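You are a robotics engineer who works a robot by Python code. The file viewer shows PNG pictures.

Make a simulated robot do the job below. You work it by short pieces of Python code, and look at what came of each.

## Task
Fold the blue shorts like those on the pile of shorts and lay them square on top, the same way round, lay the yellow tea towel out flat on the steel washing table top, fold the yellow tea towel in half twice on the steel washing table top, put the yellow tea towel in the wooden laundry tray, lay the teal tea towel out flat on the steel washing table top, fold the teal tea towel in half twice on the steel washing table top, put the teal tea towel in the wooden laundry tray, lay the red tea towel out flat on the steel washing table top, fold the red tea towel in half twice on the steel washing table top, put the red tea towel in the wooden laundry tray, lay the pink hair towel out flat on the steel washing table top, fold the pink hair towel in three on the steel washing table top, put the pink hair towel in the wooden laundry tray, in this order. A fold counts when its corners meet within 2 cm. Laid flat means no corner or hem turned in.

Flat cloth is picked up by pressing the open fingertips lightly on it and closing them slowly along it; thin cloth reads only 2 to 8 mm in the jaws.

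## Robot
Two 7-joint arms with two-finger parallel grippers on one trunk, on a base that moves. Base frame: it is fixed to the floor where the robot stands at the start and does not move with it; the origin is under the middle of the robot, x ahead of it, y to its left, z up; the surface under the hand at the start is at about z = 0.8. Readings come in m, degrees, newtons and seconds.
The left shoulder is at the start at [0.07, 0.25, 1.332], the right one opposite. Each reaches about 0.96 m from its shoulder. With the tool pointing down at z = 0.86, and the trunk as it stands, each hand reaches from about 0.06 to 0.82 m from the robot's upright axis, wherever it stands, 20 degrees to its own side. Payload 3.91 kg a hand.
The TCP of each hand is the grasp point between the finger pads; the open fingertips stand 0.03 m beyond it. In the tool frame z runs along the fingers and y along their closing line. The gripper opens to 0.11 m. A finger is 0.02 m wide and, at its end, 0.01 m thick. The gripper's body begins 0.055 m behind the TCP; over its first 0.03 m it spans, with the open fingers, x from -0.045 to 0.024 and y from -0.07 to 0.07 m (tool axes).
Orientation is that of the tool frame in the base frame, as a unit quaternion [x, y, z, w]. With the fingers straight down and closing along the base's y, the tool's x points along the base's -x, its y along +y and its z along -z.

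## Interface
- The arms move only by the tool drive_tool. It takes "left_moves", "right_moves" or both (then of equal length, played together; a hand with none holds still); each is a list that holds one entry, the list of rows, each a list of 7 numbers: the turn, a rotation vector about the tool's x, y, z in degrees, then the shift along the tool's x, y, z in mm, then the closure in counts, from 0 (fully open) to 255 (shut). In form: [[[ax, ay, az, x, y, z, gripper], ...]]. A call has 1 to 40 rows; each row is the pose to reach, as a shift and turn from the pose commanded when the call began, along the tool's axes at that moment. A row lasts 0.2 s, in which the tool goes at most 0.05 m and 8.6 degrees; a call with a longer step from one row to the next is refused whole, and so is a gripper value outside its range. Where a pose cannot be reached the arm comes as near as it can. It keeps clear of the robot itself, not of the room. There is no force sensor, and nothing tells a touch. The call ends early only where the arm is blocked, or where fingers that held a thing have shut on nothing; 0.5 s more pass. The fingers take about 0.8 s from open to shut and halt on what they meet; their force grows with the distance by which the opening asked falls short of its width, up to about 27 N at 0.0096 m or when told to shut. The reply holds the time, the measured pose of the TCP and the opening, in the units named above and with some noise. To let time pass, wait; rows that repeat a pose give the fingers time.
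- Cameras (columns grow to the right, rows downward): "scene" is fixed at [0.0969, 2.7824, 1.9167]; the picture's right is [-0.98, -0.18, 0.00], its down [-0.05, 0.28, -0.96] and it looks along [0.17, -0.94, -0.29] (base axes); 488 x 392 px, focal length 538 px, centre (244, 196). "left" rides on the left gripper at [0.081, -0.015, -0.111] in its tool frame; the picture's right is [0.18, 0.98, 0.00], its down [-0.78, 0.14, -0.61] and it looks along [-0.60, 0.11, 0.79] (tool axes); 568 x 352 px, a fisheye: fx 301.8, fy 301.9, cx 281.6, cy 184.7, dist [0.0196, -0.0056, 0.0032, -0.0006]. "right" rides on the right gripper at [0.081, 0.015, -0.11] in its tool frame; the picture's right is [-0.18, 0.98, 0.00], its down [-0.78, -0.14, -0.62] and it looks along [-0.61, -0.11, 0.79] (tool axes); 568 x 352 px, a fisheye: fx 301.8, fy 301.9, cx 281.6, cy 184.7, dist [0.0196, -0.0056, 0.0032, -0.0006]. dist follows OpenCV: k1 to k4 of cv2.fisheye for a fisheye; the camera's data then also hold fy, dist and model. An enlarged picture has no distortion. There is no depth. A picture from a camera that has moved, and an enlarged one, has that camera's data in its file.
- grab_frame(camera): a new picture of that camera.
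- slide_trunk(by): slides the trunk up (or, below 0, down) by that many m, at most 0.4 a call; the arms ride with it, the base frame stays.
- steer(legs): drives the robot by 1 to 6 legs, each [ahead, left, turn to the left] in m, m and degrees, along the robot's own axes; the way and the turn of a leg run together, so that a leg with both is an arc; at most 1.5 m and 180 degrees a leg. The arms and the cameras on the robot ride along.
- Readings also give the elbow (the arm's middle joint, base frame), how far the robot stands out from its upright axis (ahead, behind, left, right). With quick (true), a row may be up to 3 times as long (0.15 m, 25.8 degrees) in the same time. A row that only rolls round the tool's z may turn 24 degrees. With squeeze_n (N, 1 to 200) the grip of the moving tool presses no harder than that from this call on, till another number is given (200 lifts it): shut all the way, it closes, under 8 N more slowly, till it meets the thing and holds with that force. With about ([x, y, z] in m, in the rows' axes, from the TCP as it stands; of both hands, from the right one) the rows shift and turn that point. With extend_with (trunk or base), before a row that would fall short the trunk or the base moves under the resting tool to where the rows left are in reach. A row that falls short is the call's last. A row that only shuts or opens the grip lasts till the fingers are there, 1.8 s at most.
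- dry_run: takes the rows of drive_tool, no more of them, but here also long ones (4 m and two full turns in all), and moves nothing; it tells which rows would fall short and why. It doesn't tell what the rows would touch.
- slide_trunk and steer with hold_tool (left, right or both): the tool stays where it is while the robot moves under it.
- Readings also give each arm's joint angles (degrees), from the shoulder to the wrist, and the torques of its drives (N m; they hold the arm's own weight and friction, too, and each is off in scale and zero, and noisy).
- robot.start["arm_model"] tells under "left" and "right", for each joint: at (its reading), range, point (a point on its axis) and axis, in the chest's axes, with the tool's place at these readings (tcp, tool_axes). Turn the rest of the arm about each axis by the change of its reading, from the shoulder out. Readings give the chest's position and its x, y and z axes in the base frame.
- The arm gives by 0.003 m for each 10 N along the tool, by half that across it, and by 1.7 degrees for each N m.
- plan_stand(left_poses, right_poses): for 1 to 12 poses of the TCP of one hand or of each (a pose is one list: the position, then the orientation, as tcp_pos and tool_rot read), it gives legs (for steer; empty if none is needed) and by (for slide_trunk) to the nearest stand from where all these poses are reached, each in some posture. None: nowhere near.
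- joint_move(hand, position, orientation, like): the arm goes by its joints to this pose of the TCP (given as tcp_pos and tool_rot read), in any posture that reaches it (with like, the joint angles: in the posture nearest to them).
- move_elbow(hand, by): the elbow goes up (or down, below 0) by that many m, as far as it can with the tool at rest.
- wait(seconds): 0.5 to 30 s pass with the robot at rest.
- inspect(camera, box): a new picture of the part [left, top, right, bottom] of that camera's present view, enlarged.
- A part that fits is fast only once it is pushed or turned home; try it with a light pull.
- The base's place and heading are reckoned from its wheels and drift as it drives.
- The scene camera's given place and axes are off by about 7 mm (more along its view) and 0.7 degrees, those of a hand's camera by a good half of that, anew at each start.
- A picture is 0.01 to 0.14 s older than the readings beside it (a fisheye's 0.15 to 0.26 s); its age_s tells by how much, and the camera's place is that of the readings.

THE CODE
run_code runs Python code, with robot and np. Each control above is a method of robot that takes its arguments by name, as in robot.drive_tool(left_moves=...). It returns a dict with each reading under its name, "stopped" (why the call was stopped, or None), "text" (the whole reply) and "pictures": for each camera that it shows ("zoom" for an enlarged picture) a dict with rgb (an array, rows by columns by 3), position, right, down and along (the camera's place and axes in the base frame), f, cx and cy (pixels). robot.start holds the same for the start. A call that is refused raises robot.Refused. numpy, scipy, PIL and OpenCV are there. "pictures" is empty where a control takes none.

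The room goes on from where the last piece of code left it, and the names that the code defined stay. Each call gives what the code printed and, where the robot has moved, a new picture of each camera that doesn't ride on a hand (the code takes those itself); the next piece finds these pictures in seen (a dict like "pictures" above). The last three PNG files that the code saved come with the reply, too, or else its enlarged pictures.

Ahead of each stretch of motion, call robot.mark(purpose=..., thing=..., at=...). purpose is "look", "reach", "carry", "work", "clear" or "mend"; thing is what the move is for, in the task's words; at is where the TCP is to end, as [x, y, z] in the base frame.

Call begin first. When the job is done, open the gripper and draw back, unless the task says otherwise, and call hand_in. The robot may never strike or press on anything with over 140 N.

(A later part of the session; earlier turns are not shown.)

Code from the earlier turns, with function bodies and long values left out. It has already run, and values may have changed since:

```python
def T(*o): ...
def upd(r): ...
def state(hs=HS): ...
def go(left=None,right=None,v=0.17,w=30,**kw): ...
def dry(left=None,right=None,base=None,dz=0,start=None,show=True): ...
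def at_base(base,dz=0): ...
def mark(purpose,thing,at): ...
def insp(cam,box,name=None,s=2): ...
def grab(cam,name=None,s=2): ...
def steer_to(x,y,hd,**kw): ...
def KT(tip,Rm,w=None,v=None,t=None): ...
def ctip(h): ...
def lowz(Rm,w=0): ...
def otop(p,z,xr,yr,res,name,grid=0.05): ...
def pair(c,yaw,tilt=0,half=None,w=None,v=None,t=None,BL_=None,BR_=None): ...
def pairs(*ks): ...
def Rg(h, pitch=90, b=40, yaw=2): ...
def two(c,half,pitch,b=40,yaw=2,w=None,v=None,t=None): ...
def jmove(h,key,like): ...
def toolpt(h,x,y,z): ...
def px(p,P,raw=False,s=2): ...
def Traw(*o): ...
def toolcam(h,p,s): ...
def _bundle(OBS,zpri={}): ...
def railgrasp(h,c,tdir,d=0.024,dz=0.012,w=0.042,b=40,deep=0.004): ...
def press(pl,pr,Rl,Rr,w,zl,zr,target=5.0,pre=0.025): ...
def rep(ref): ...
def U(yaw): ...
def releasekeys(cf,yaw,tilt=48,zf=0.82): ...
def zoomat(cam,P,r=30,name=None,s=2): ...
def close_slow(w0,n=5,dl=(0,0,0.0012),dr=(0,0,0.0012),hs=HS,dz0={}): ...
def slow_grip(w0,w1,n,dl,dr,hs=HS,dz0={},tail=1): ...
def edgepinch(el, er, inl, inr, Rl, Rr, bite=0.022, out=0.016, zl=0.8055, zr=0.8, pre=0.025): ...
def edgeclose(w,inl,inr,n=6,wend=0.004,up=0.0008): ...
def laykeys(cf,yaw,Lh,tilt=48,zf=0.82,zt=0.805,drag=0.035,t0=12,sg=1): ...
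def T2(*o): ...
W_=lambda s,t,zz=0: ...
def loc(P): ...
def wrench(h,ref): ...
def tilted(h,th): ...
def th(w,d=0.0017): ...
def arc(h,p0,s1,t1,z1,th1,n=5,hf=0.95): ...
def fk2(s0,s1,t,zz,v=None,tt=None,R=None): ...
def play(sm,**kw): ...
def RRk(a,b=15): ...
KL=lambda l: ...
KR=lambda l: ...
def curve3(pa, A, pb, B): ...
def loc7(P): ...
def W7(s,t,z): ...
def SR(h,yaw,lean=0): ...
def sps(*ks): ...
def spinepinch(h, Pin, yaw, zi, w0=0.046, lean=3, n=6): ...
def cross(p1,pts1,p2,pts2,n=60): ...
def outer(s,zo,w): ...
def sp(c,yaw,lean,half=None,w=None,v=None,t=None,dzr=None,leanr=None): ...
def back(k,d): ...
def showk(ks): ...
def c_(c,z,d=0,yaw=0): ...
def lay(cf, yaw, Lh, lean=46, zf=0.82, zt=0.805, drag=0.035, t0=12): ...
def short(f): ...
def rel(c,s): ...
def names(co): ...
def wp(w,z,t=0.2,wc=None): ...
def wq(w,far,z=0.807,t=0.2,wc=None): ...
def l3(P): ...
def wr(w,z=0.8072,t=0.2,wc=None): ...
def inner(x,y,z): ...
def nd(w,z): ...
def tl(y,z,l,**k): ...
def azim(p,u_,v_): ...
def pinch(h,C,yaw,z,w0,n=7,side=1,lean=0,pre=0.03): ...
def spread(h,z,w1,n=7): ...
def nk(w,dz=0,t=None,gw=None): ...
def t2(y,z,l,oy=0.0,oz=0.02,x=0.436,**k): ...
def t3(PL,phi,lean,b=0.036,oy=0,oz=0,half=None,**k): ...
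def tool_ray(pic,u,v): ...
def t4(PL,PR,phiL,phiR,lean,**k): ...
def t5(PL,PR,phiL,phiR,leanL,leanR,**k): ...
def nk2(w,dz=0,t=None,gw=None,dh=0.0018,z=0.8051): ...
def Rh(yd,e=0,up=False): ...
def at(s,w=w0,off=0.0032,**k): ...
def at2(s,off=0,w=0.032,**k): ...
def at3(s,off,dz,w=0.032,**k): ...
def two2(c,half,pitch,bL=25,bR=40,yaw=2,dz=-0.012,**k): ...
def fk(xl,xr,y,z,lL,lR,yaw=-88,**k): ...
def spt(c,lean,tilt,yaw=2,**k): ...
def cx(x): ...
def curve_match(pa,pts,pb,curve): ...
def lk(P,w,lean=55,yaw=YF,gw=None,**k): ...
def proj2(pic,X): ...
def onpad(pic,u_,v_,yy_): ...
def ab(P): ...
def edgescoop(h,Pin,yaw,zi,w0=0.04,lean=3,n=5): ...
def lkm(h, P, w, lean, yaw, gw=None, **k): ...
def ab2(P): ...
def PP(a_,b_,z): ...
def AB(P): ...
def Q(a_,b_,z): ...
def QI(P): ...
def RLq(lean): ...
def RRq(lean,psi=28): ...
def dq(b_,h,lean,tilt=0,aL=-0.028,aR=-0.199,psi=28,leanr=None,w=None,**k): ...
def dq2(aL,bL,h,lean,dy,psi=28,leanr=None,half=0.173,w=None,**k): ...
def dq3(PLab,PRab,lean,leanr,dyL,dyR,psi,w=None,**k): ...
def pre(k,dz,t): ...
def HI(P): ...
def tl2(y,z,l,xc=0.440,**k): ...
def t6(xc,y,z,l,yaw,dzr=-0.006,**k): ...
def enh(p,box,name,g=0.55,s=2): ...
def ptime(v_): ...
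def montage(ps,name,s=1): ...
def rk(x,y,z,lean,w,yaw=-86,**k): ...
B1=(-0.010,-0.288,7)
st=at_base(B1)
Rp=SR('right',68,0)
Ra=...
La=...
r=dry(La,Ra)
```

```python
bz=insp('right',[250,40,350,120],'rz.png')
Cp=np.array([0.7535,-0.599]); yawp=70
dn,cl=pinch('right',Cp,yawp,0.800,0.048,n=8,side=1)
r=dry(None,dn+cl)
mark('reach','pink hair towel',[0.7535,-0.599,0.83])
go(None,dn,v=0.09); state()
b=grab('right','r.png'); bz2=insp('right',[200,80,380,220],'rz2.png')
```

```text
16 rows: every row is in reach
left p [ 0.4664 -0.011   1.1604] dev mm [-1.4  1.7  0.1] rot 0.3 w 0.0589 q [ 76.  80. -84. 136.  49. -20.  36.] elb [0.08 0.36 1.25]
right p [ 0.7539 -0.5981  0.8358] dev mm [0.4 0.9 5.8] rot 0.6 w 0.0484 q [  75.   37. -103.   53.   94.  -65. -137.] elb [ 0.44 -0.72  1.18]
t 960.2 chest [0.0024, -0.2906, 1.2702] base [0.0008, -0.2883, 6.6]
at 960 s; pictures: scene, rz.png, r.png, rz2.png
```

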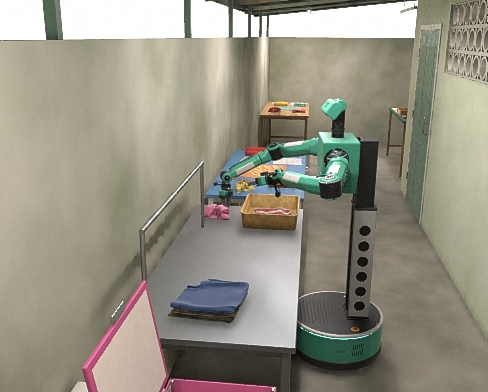

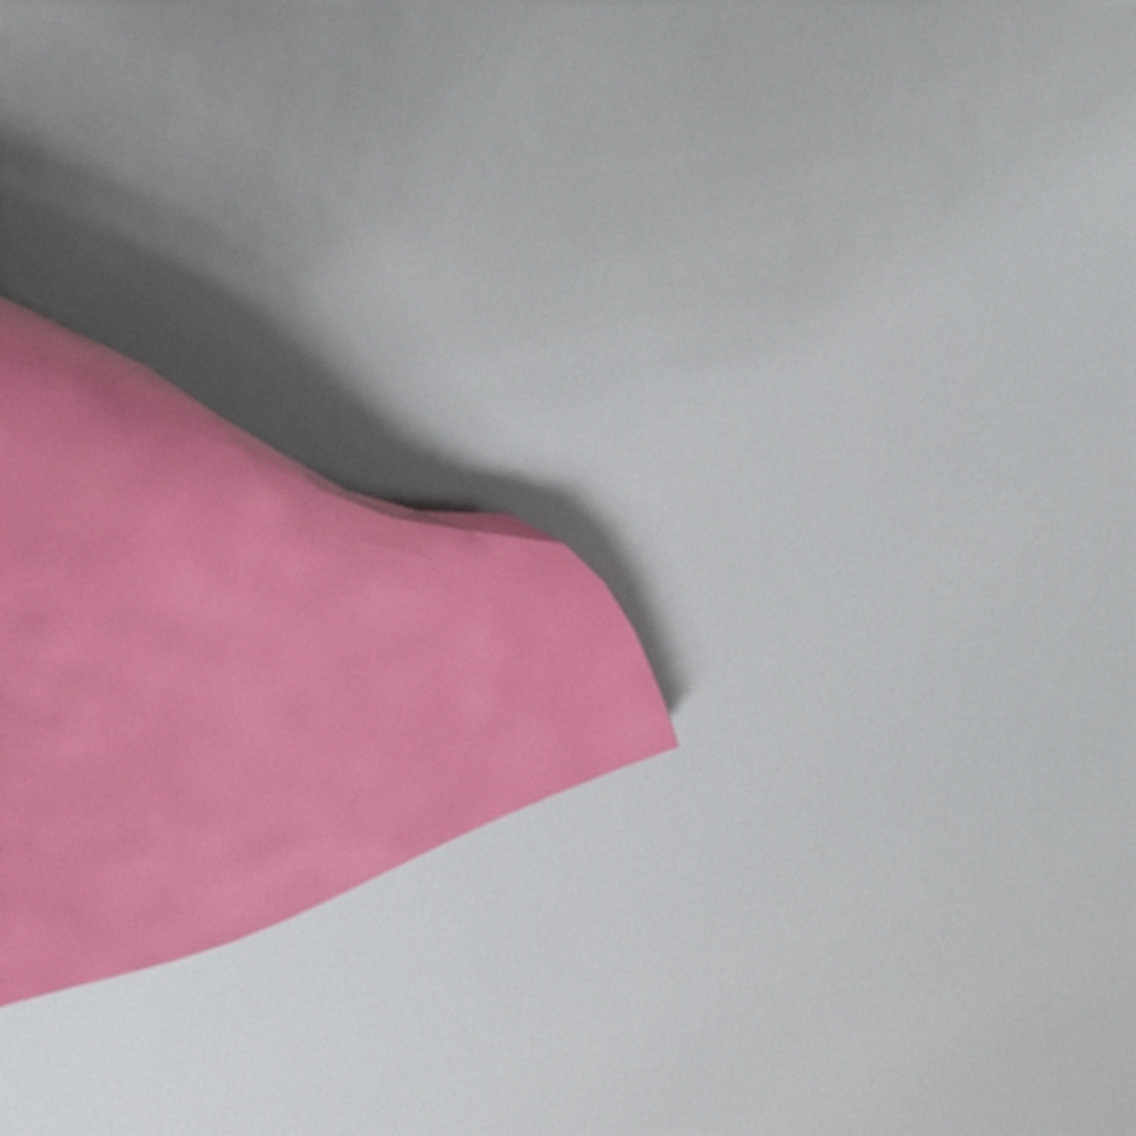

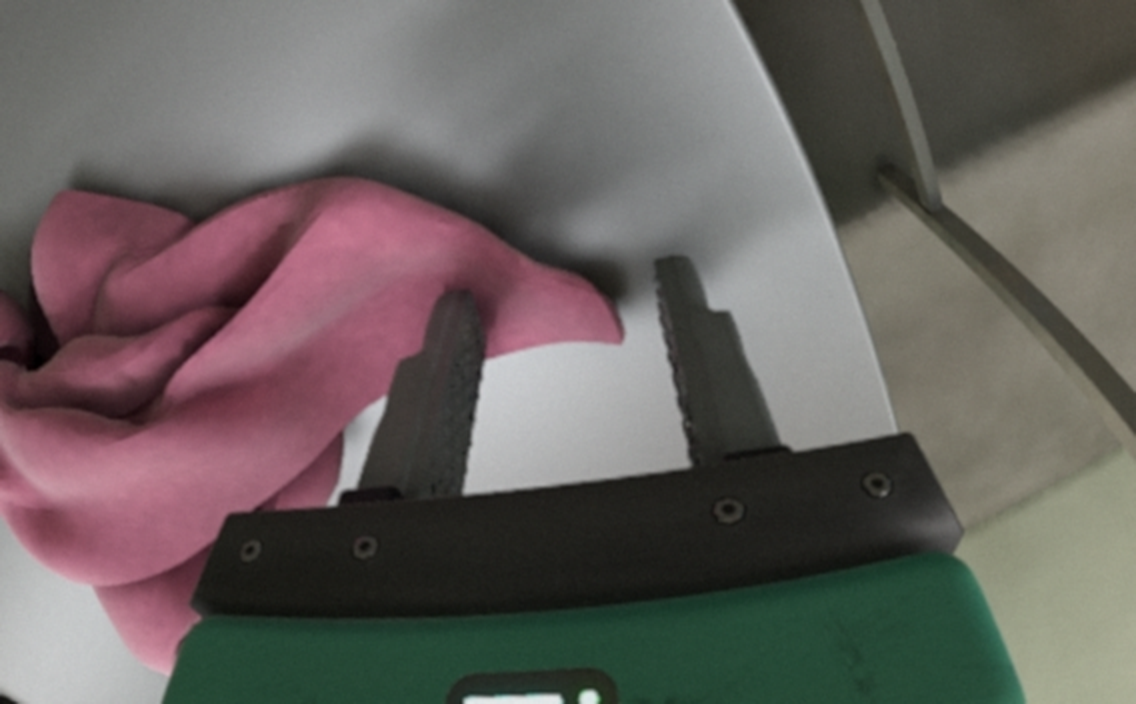

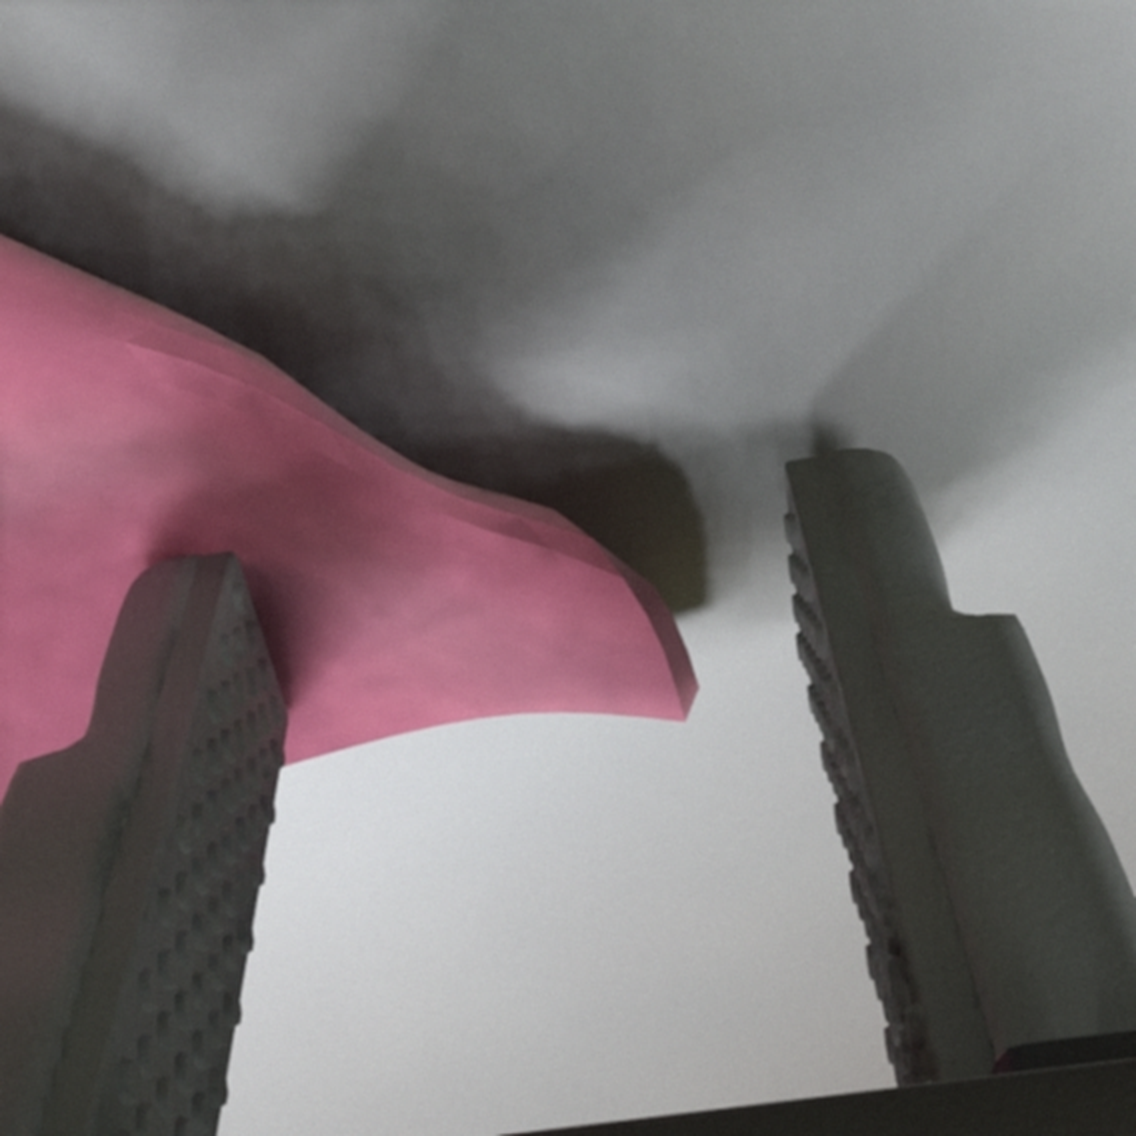

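```python
dn,cl=pinch('right',Cp,yawp,0.8035,0.048,n=8,side=1)
Pend=np.array([*(Cp+U(yawp)[:2]*0.0245),0.8035])
Ra=cl+[KT(Pend,SR('right',yawp,0),w=0,t=0.4),KT(Pend+[-0.005,0.015,0.06],SR('right',66,5),w=0,v=0.08)]
mark('reach','pink hair towel',list(Pend+[0,0,0.03]))
go(None,Ra,v=0.09); state()
b=grab('right','r.png'); bz2=insp('right',[200,60,380,200],'rz2.png'); cs=insp('scene',[195,180,250,228],'s.png')
```

```text
left p [ 0.4674 -0.0118  1.1603] dev mm [-0.4  0.9  0. ] rot 0.3 w 0.0589 q [ 76.  80. -84. 137.  49. -20.  36.] elb [0.08 0.36 1.25]
right p [ 0.7564 -0.5623  0.8941] dev mm [0.6 1.  0.7] rot 0.4 w 0.0039 q [  80.   39. -103.   61.   96.  -66. -129.] elb [ 0.44 -0.73  1.21]
t 964.6 chest [0.0036, -0.2909, 1.2704] base [0.0007, -0.2883, 6.6]
at 965 s; pictures: scene, r.png, rz2.png, s.png
```

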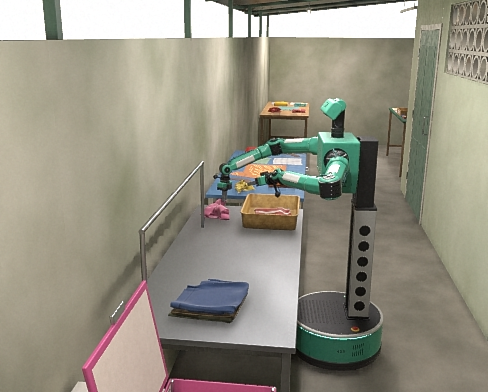

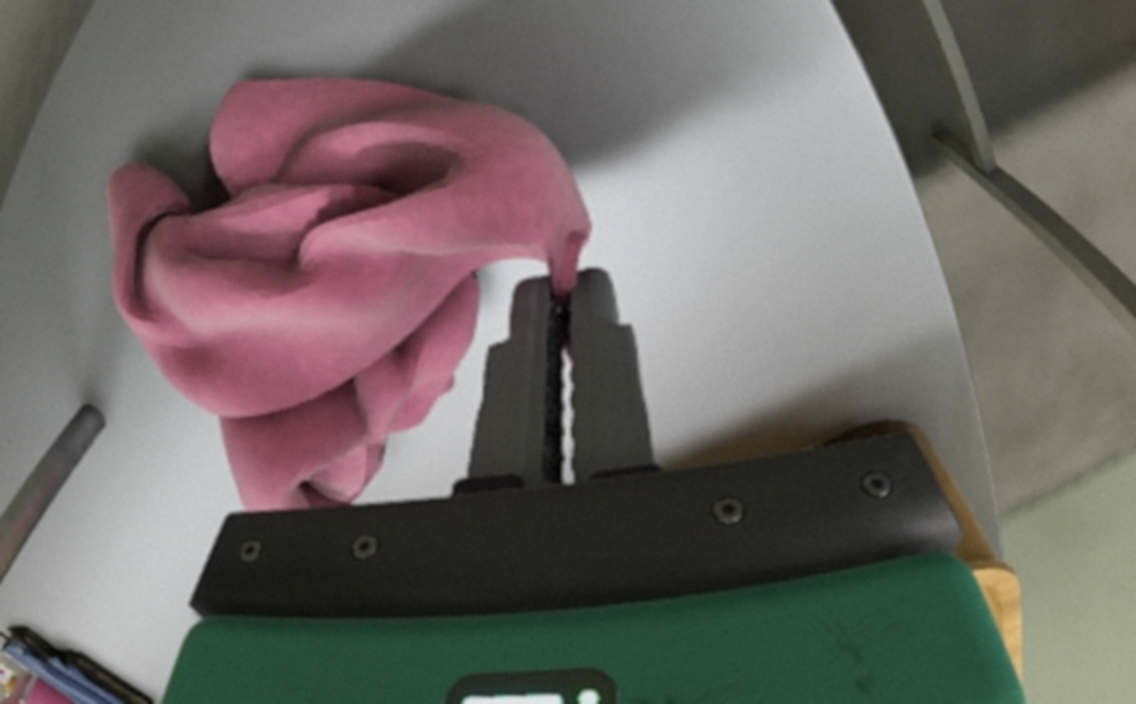

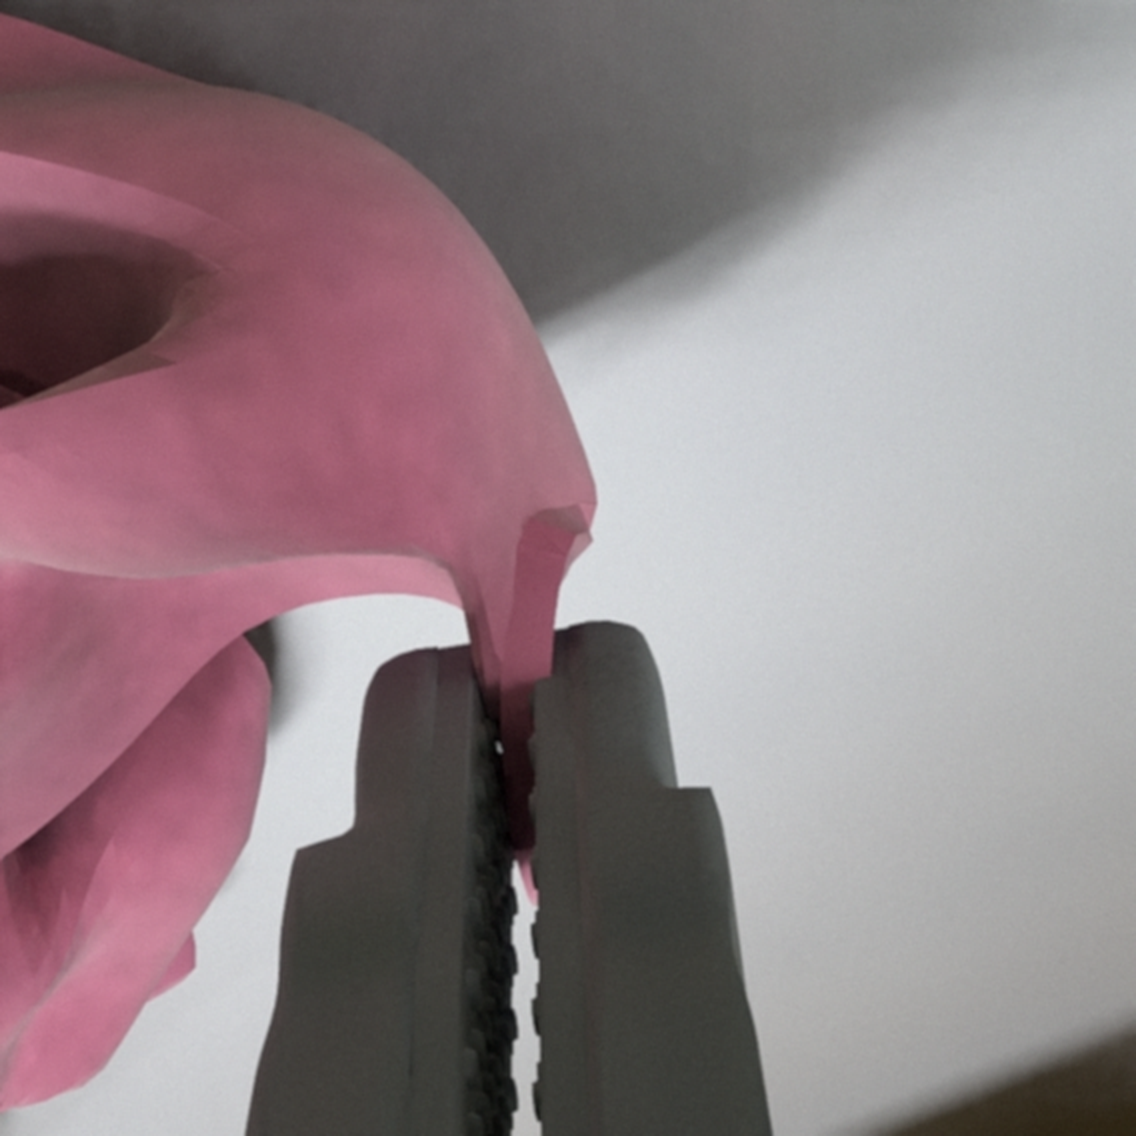

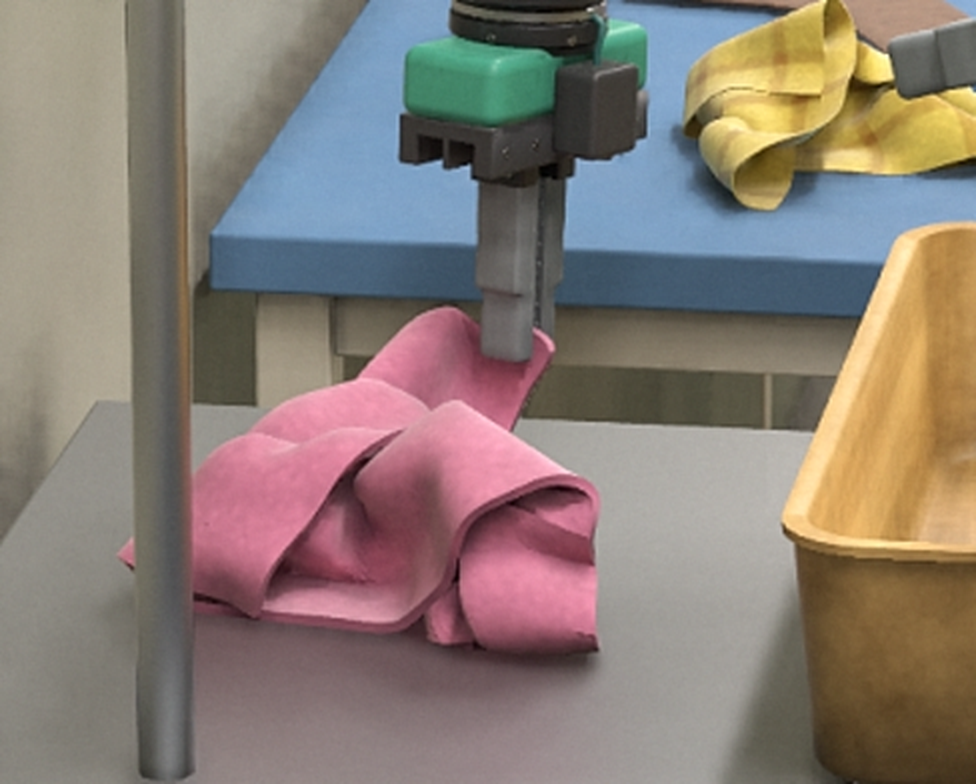

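```python
Ra=[KT([0.755,-0.52,1.0],SR('right',60,12),v=0.12),KT([0.735,-0.48,1.25],SR('right',52,35),v=0.17),KT([0.70,-0.44,1.56],SR('right',48,60),v=0.17)]
r=dry(None,Ra)
if 'every row' in r['text']:
    mark('carry','pink hair towel',[0.68,-0.46,1.575])
    go(None,Ra,v=0.17); robot.wait(seconds=1.0); state()
    a=grab('left','l.png'); b=grab('right','r.png'); cs=insp('scene',[170,85,310,230],'s.png')
```

```text
23 rows: every row is in reach
left p [ 0.4673 -0.0117  1.1603] dev mm [-0.5  1.   0. ] rot 0.2 w 0.0589 q [ 76.  80. -84. 136.  49. -20.  36.] elb [0.08 0.36 1.25]
right p [ 0.6824 -0.458   1.576 ] dev mm [-0.2  1.3  1. ] rot 0.2 w 0.0031 q [122.  46. -76.  77. 108. -70. -90.] elb [ 0.37 -0.78  1.43]
t 969.8 chest [0.003, -0.2911, 1.2698] base [0.0007, -0.2883, 6.6]
at 974 s; pictures: scene, l.png, r.png, s.png
```

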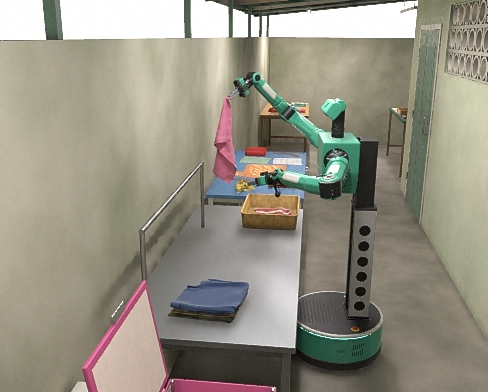

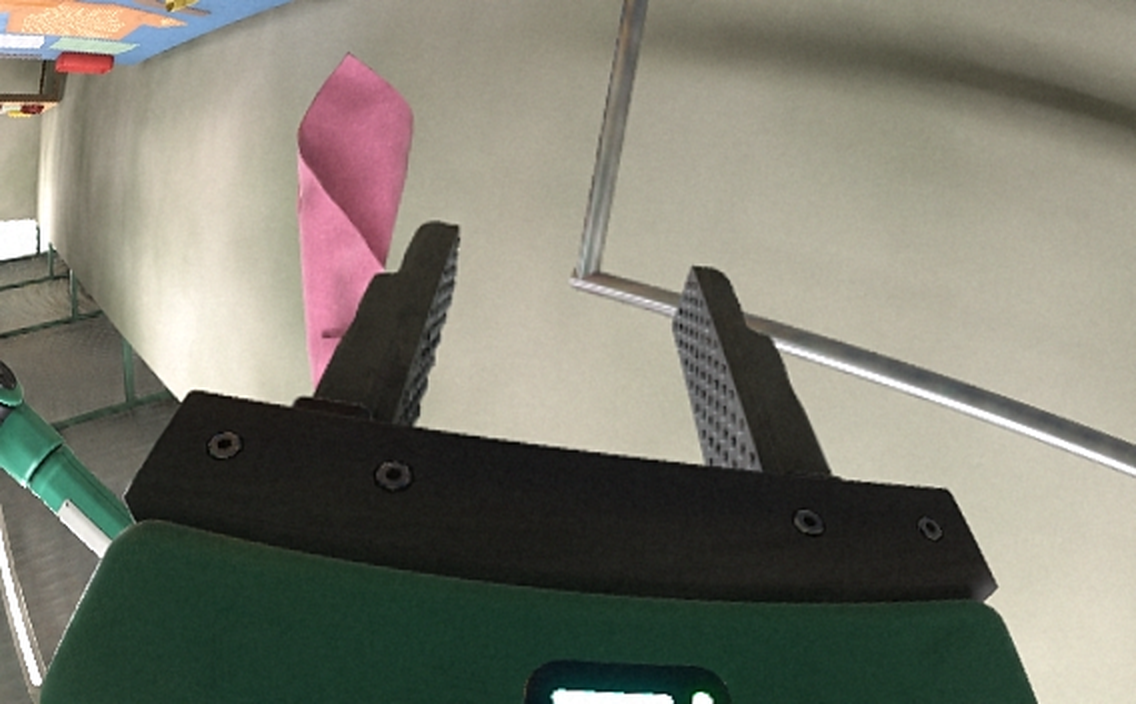

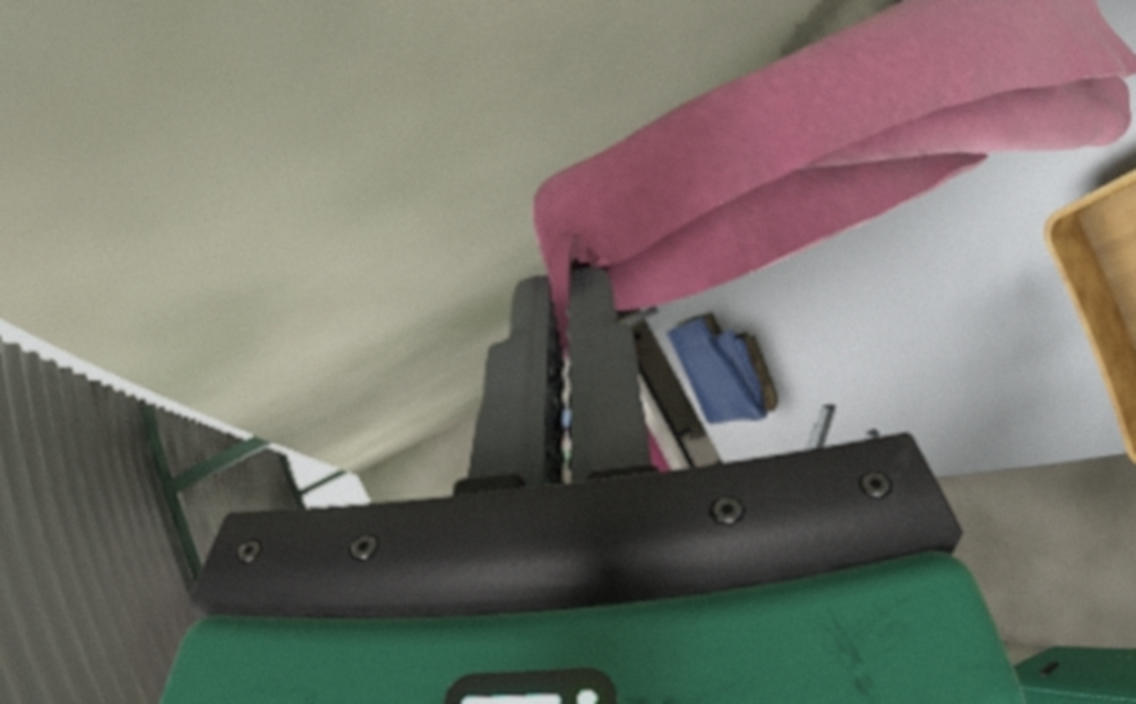

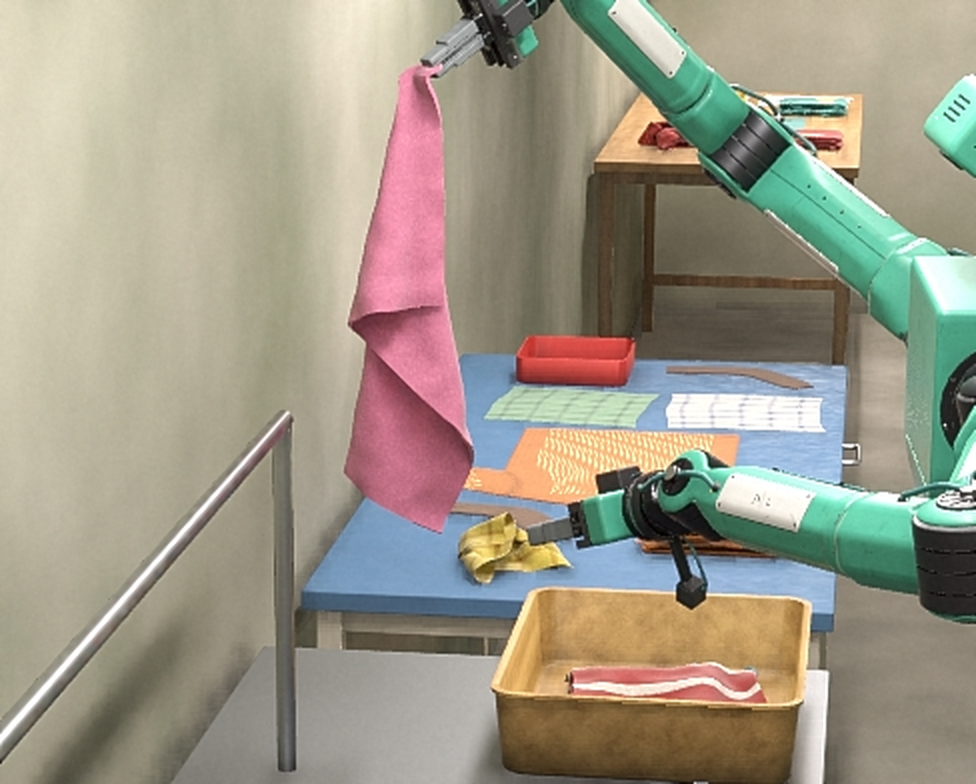

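```python
print('tip',ctip('right'))
print('P3',T((a,349,53),(cs,441,533)))
print('P2',T((a,322,336),(cs,440,305)),T((a,322,336),(b,987,155)),T((cs,440,305),(b,987,155)))
print('P4',T((a,412,115),(cs,345,472)))
az=insp('left',[130,10,230,210],'lz.png'); bz=insp('right',[380,0,568,130],'rz.png'); cs2=insp('scene',[200,120,250,185],'s.png')
```

```text
tip [ 0.7  -0.44  1.56]
P3 (array([ 0.6909, -0.441 ,  1.0273]), [0.0021, 0.0021])
P2 (array([ 0.685 , -0.4221,  1.2997]), [0.0022, 0.0022]) (array([ 0.6853, -0.425 ,  1.3021]), [0.0002, 0.0002]) (array([ 0.6862, -0.4225,  1.2981]), [0.0006, 0.0006])
P4 (array([ 0.8154, -0.4838,  1.078 ]), [0.0052, 0.0052])
at 975 s; pictures: lz.png, rz.png, s.png
```

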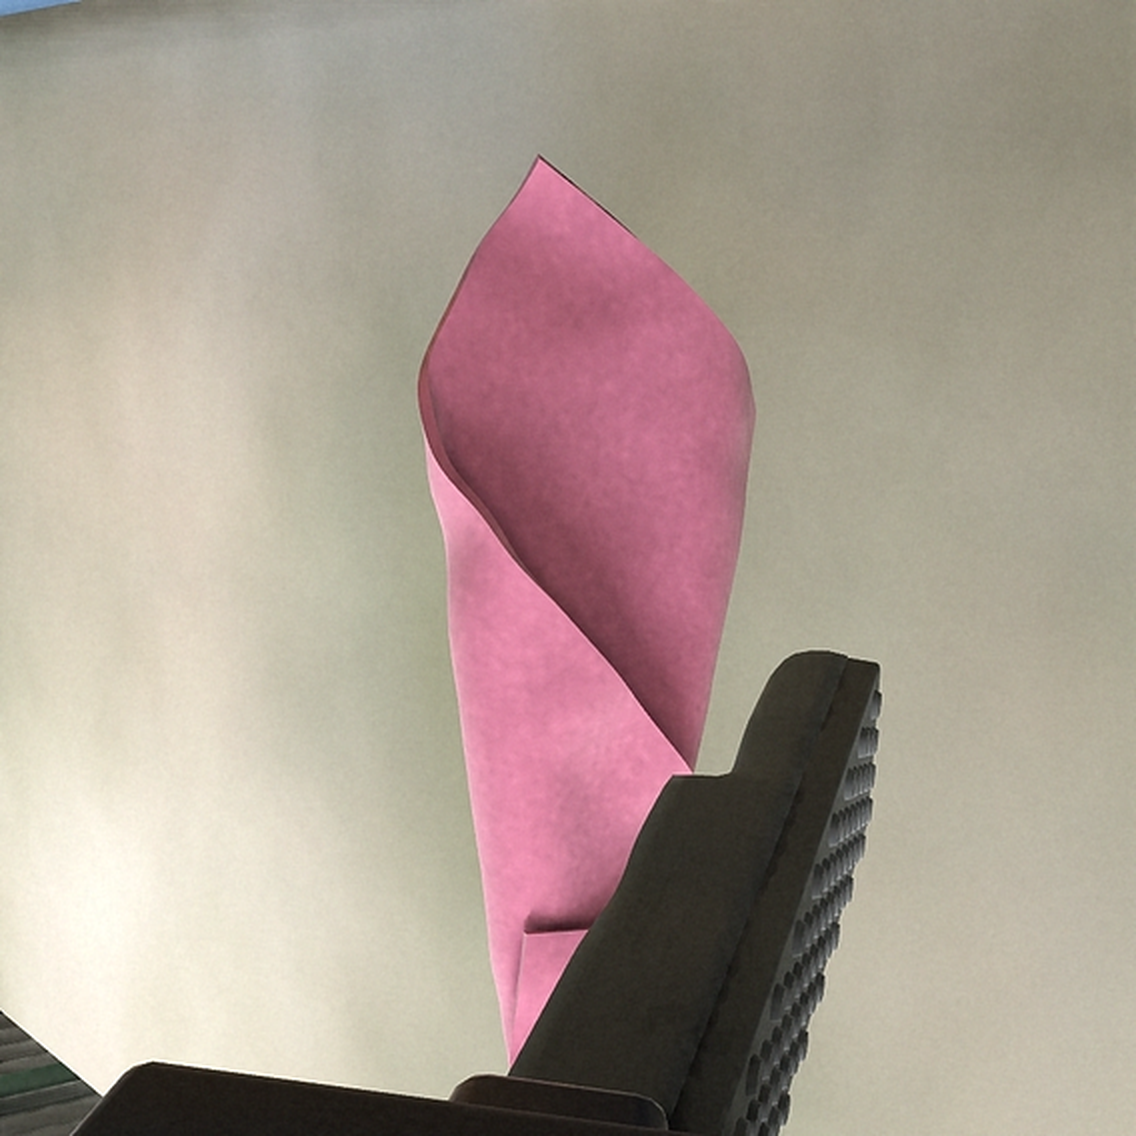

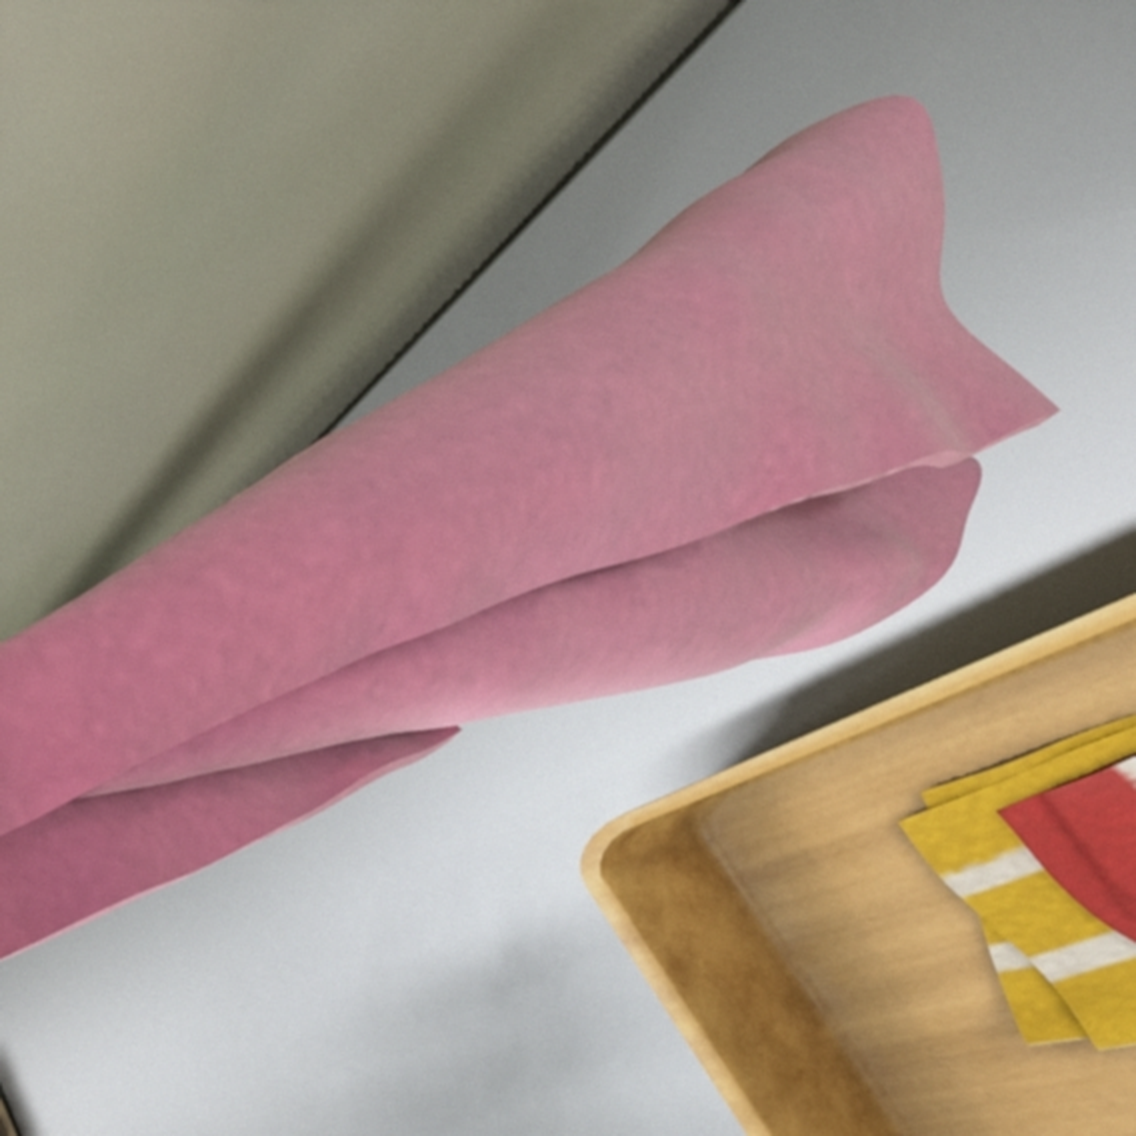

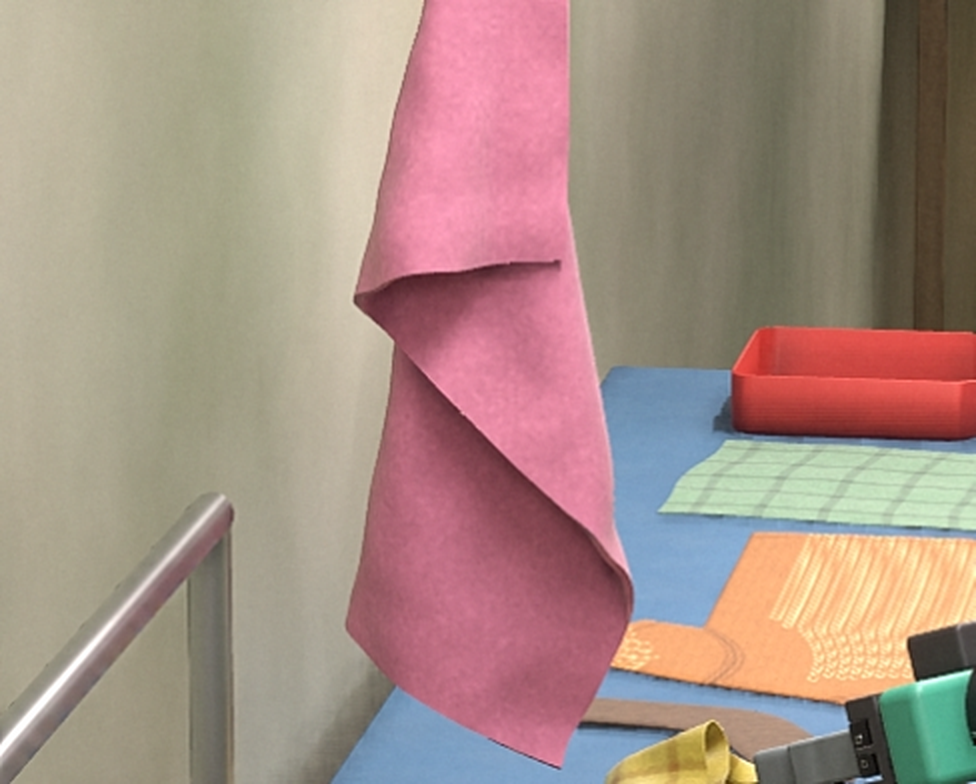

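```python
Ra=[KT([0.65,-0.33,1.53],SR('right',42,50),v=0.15),KT([0.612,-0.18,1.47],SR('right',35,40),v=0.15)]
r=dry(None,Ra)
if 'every row' in r['text']:
    mark('carry','pink hair towel',[0.61,0.22,1.49])
    go(None,Ra,v=0.15); steer_to(0.0,0.16,1.5); upd(robot.wait(seconds=1.5)); state()
    a=grab('left','l.png'); b=grab('right','r.png'); cs=insp('scene',[175,105,325,265],'s.png')
```

```text
10 rows: every row is in reach
left p [0.501  0.3917 1.1602] dev mm [-0.2 -1.1  0.5] rot 0.1 w 0.0589 q [ 76.  80. -84. 136.  49. -20.  36.] elb [0.16 0.8  1.25]
right p [0.6122 0.2012 1.493 ] dev mm [ 0.1 -1.   0. ] rot 0.1 w 0.0031 q [130.  18. -88.  82. 100. -77. -49.] elb [ 0.38 -0.19  1.52]
t 983.7 chest [0.0159, 0.1597, 1.2703] base [0.0071, 0.1577, 0.7]
at 986 s; pictures: scene, l.png, r.png, s.png
```

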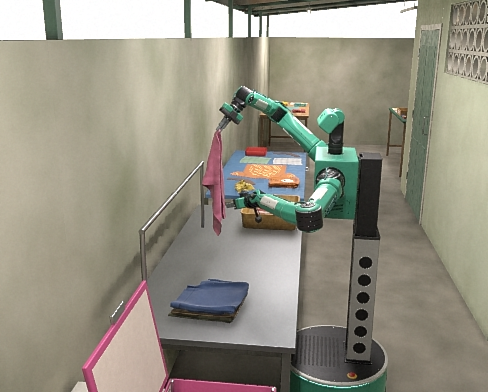

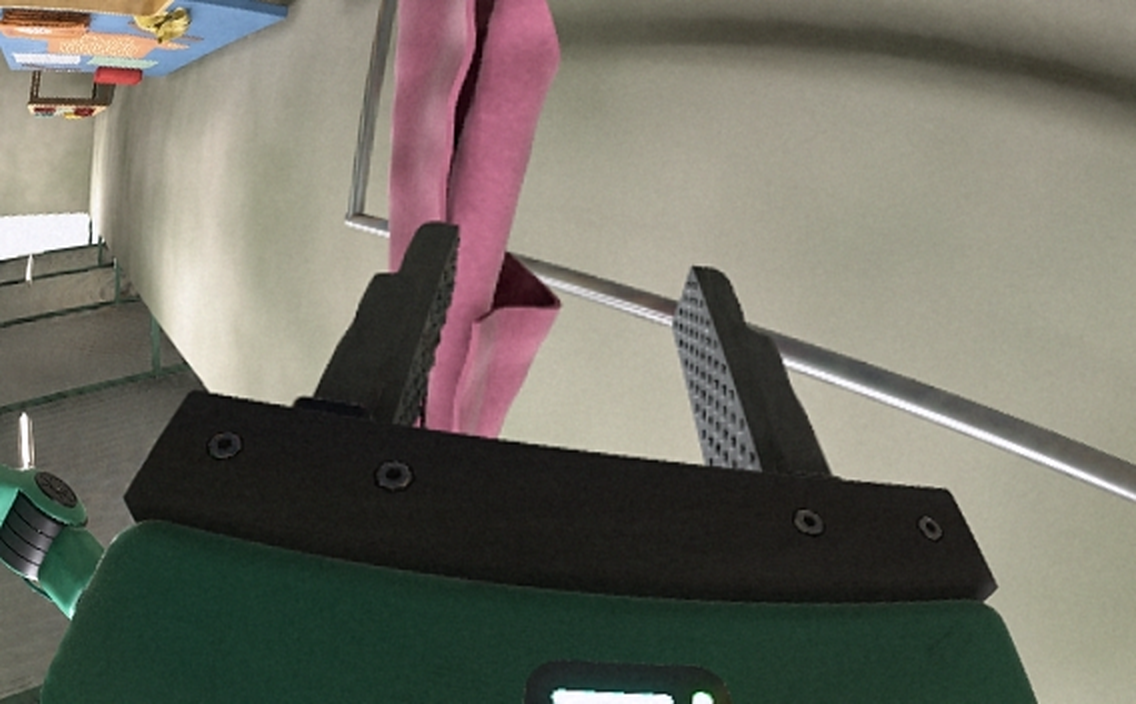

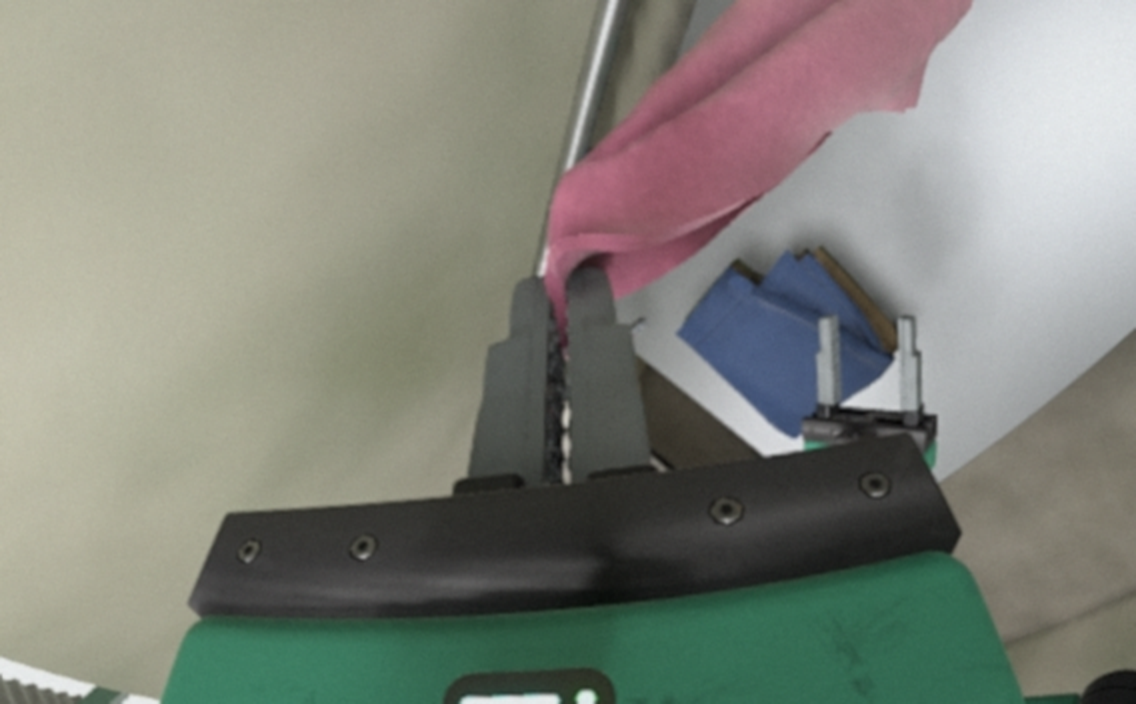

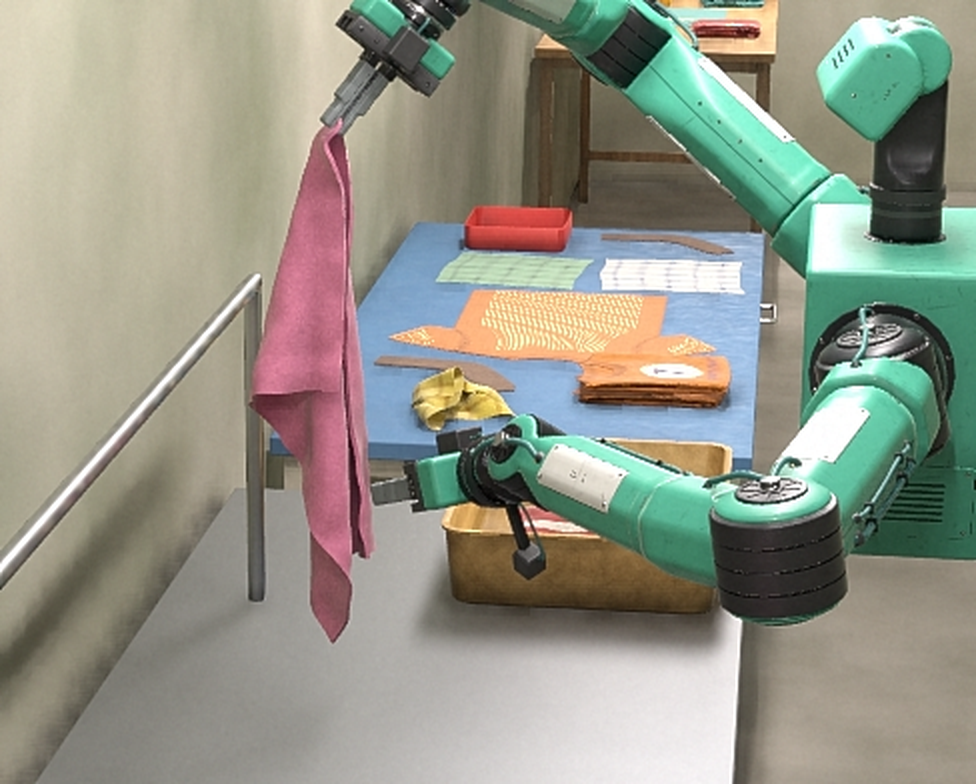

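```python
az=insp('left',[200,100,300,225],'lz.png'); bz=insp('right',[300,20,480,160],'rz.png'); cs2=insp('scene',[198,160,238,205],'s.png')
```

```text
at 990 s; pictures: lz.png, rz.png, s.png
```

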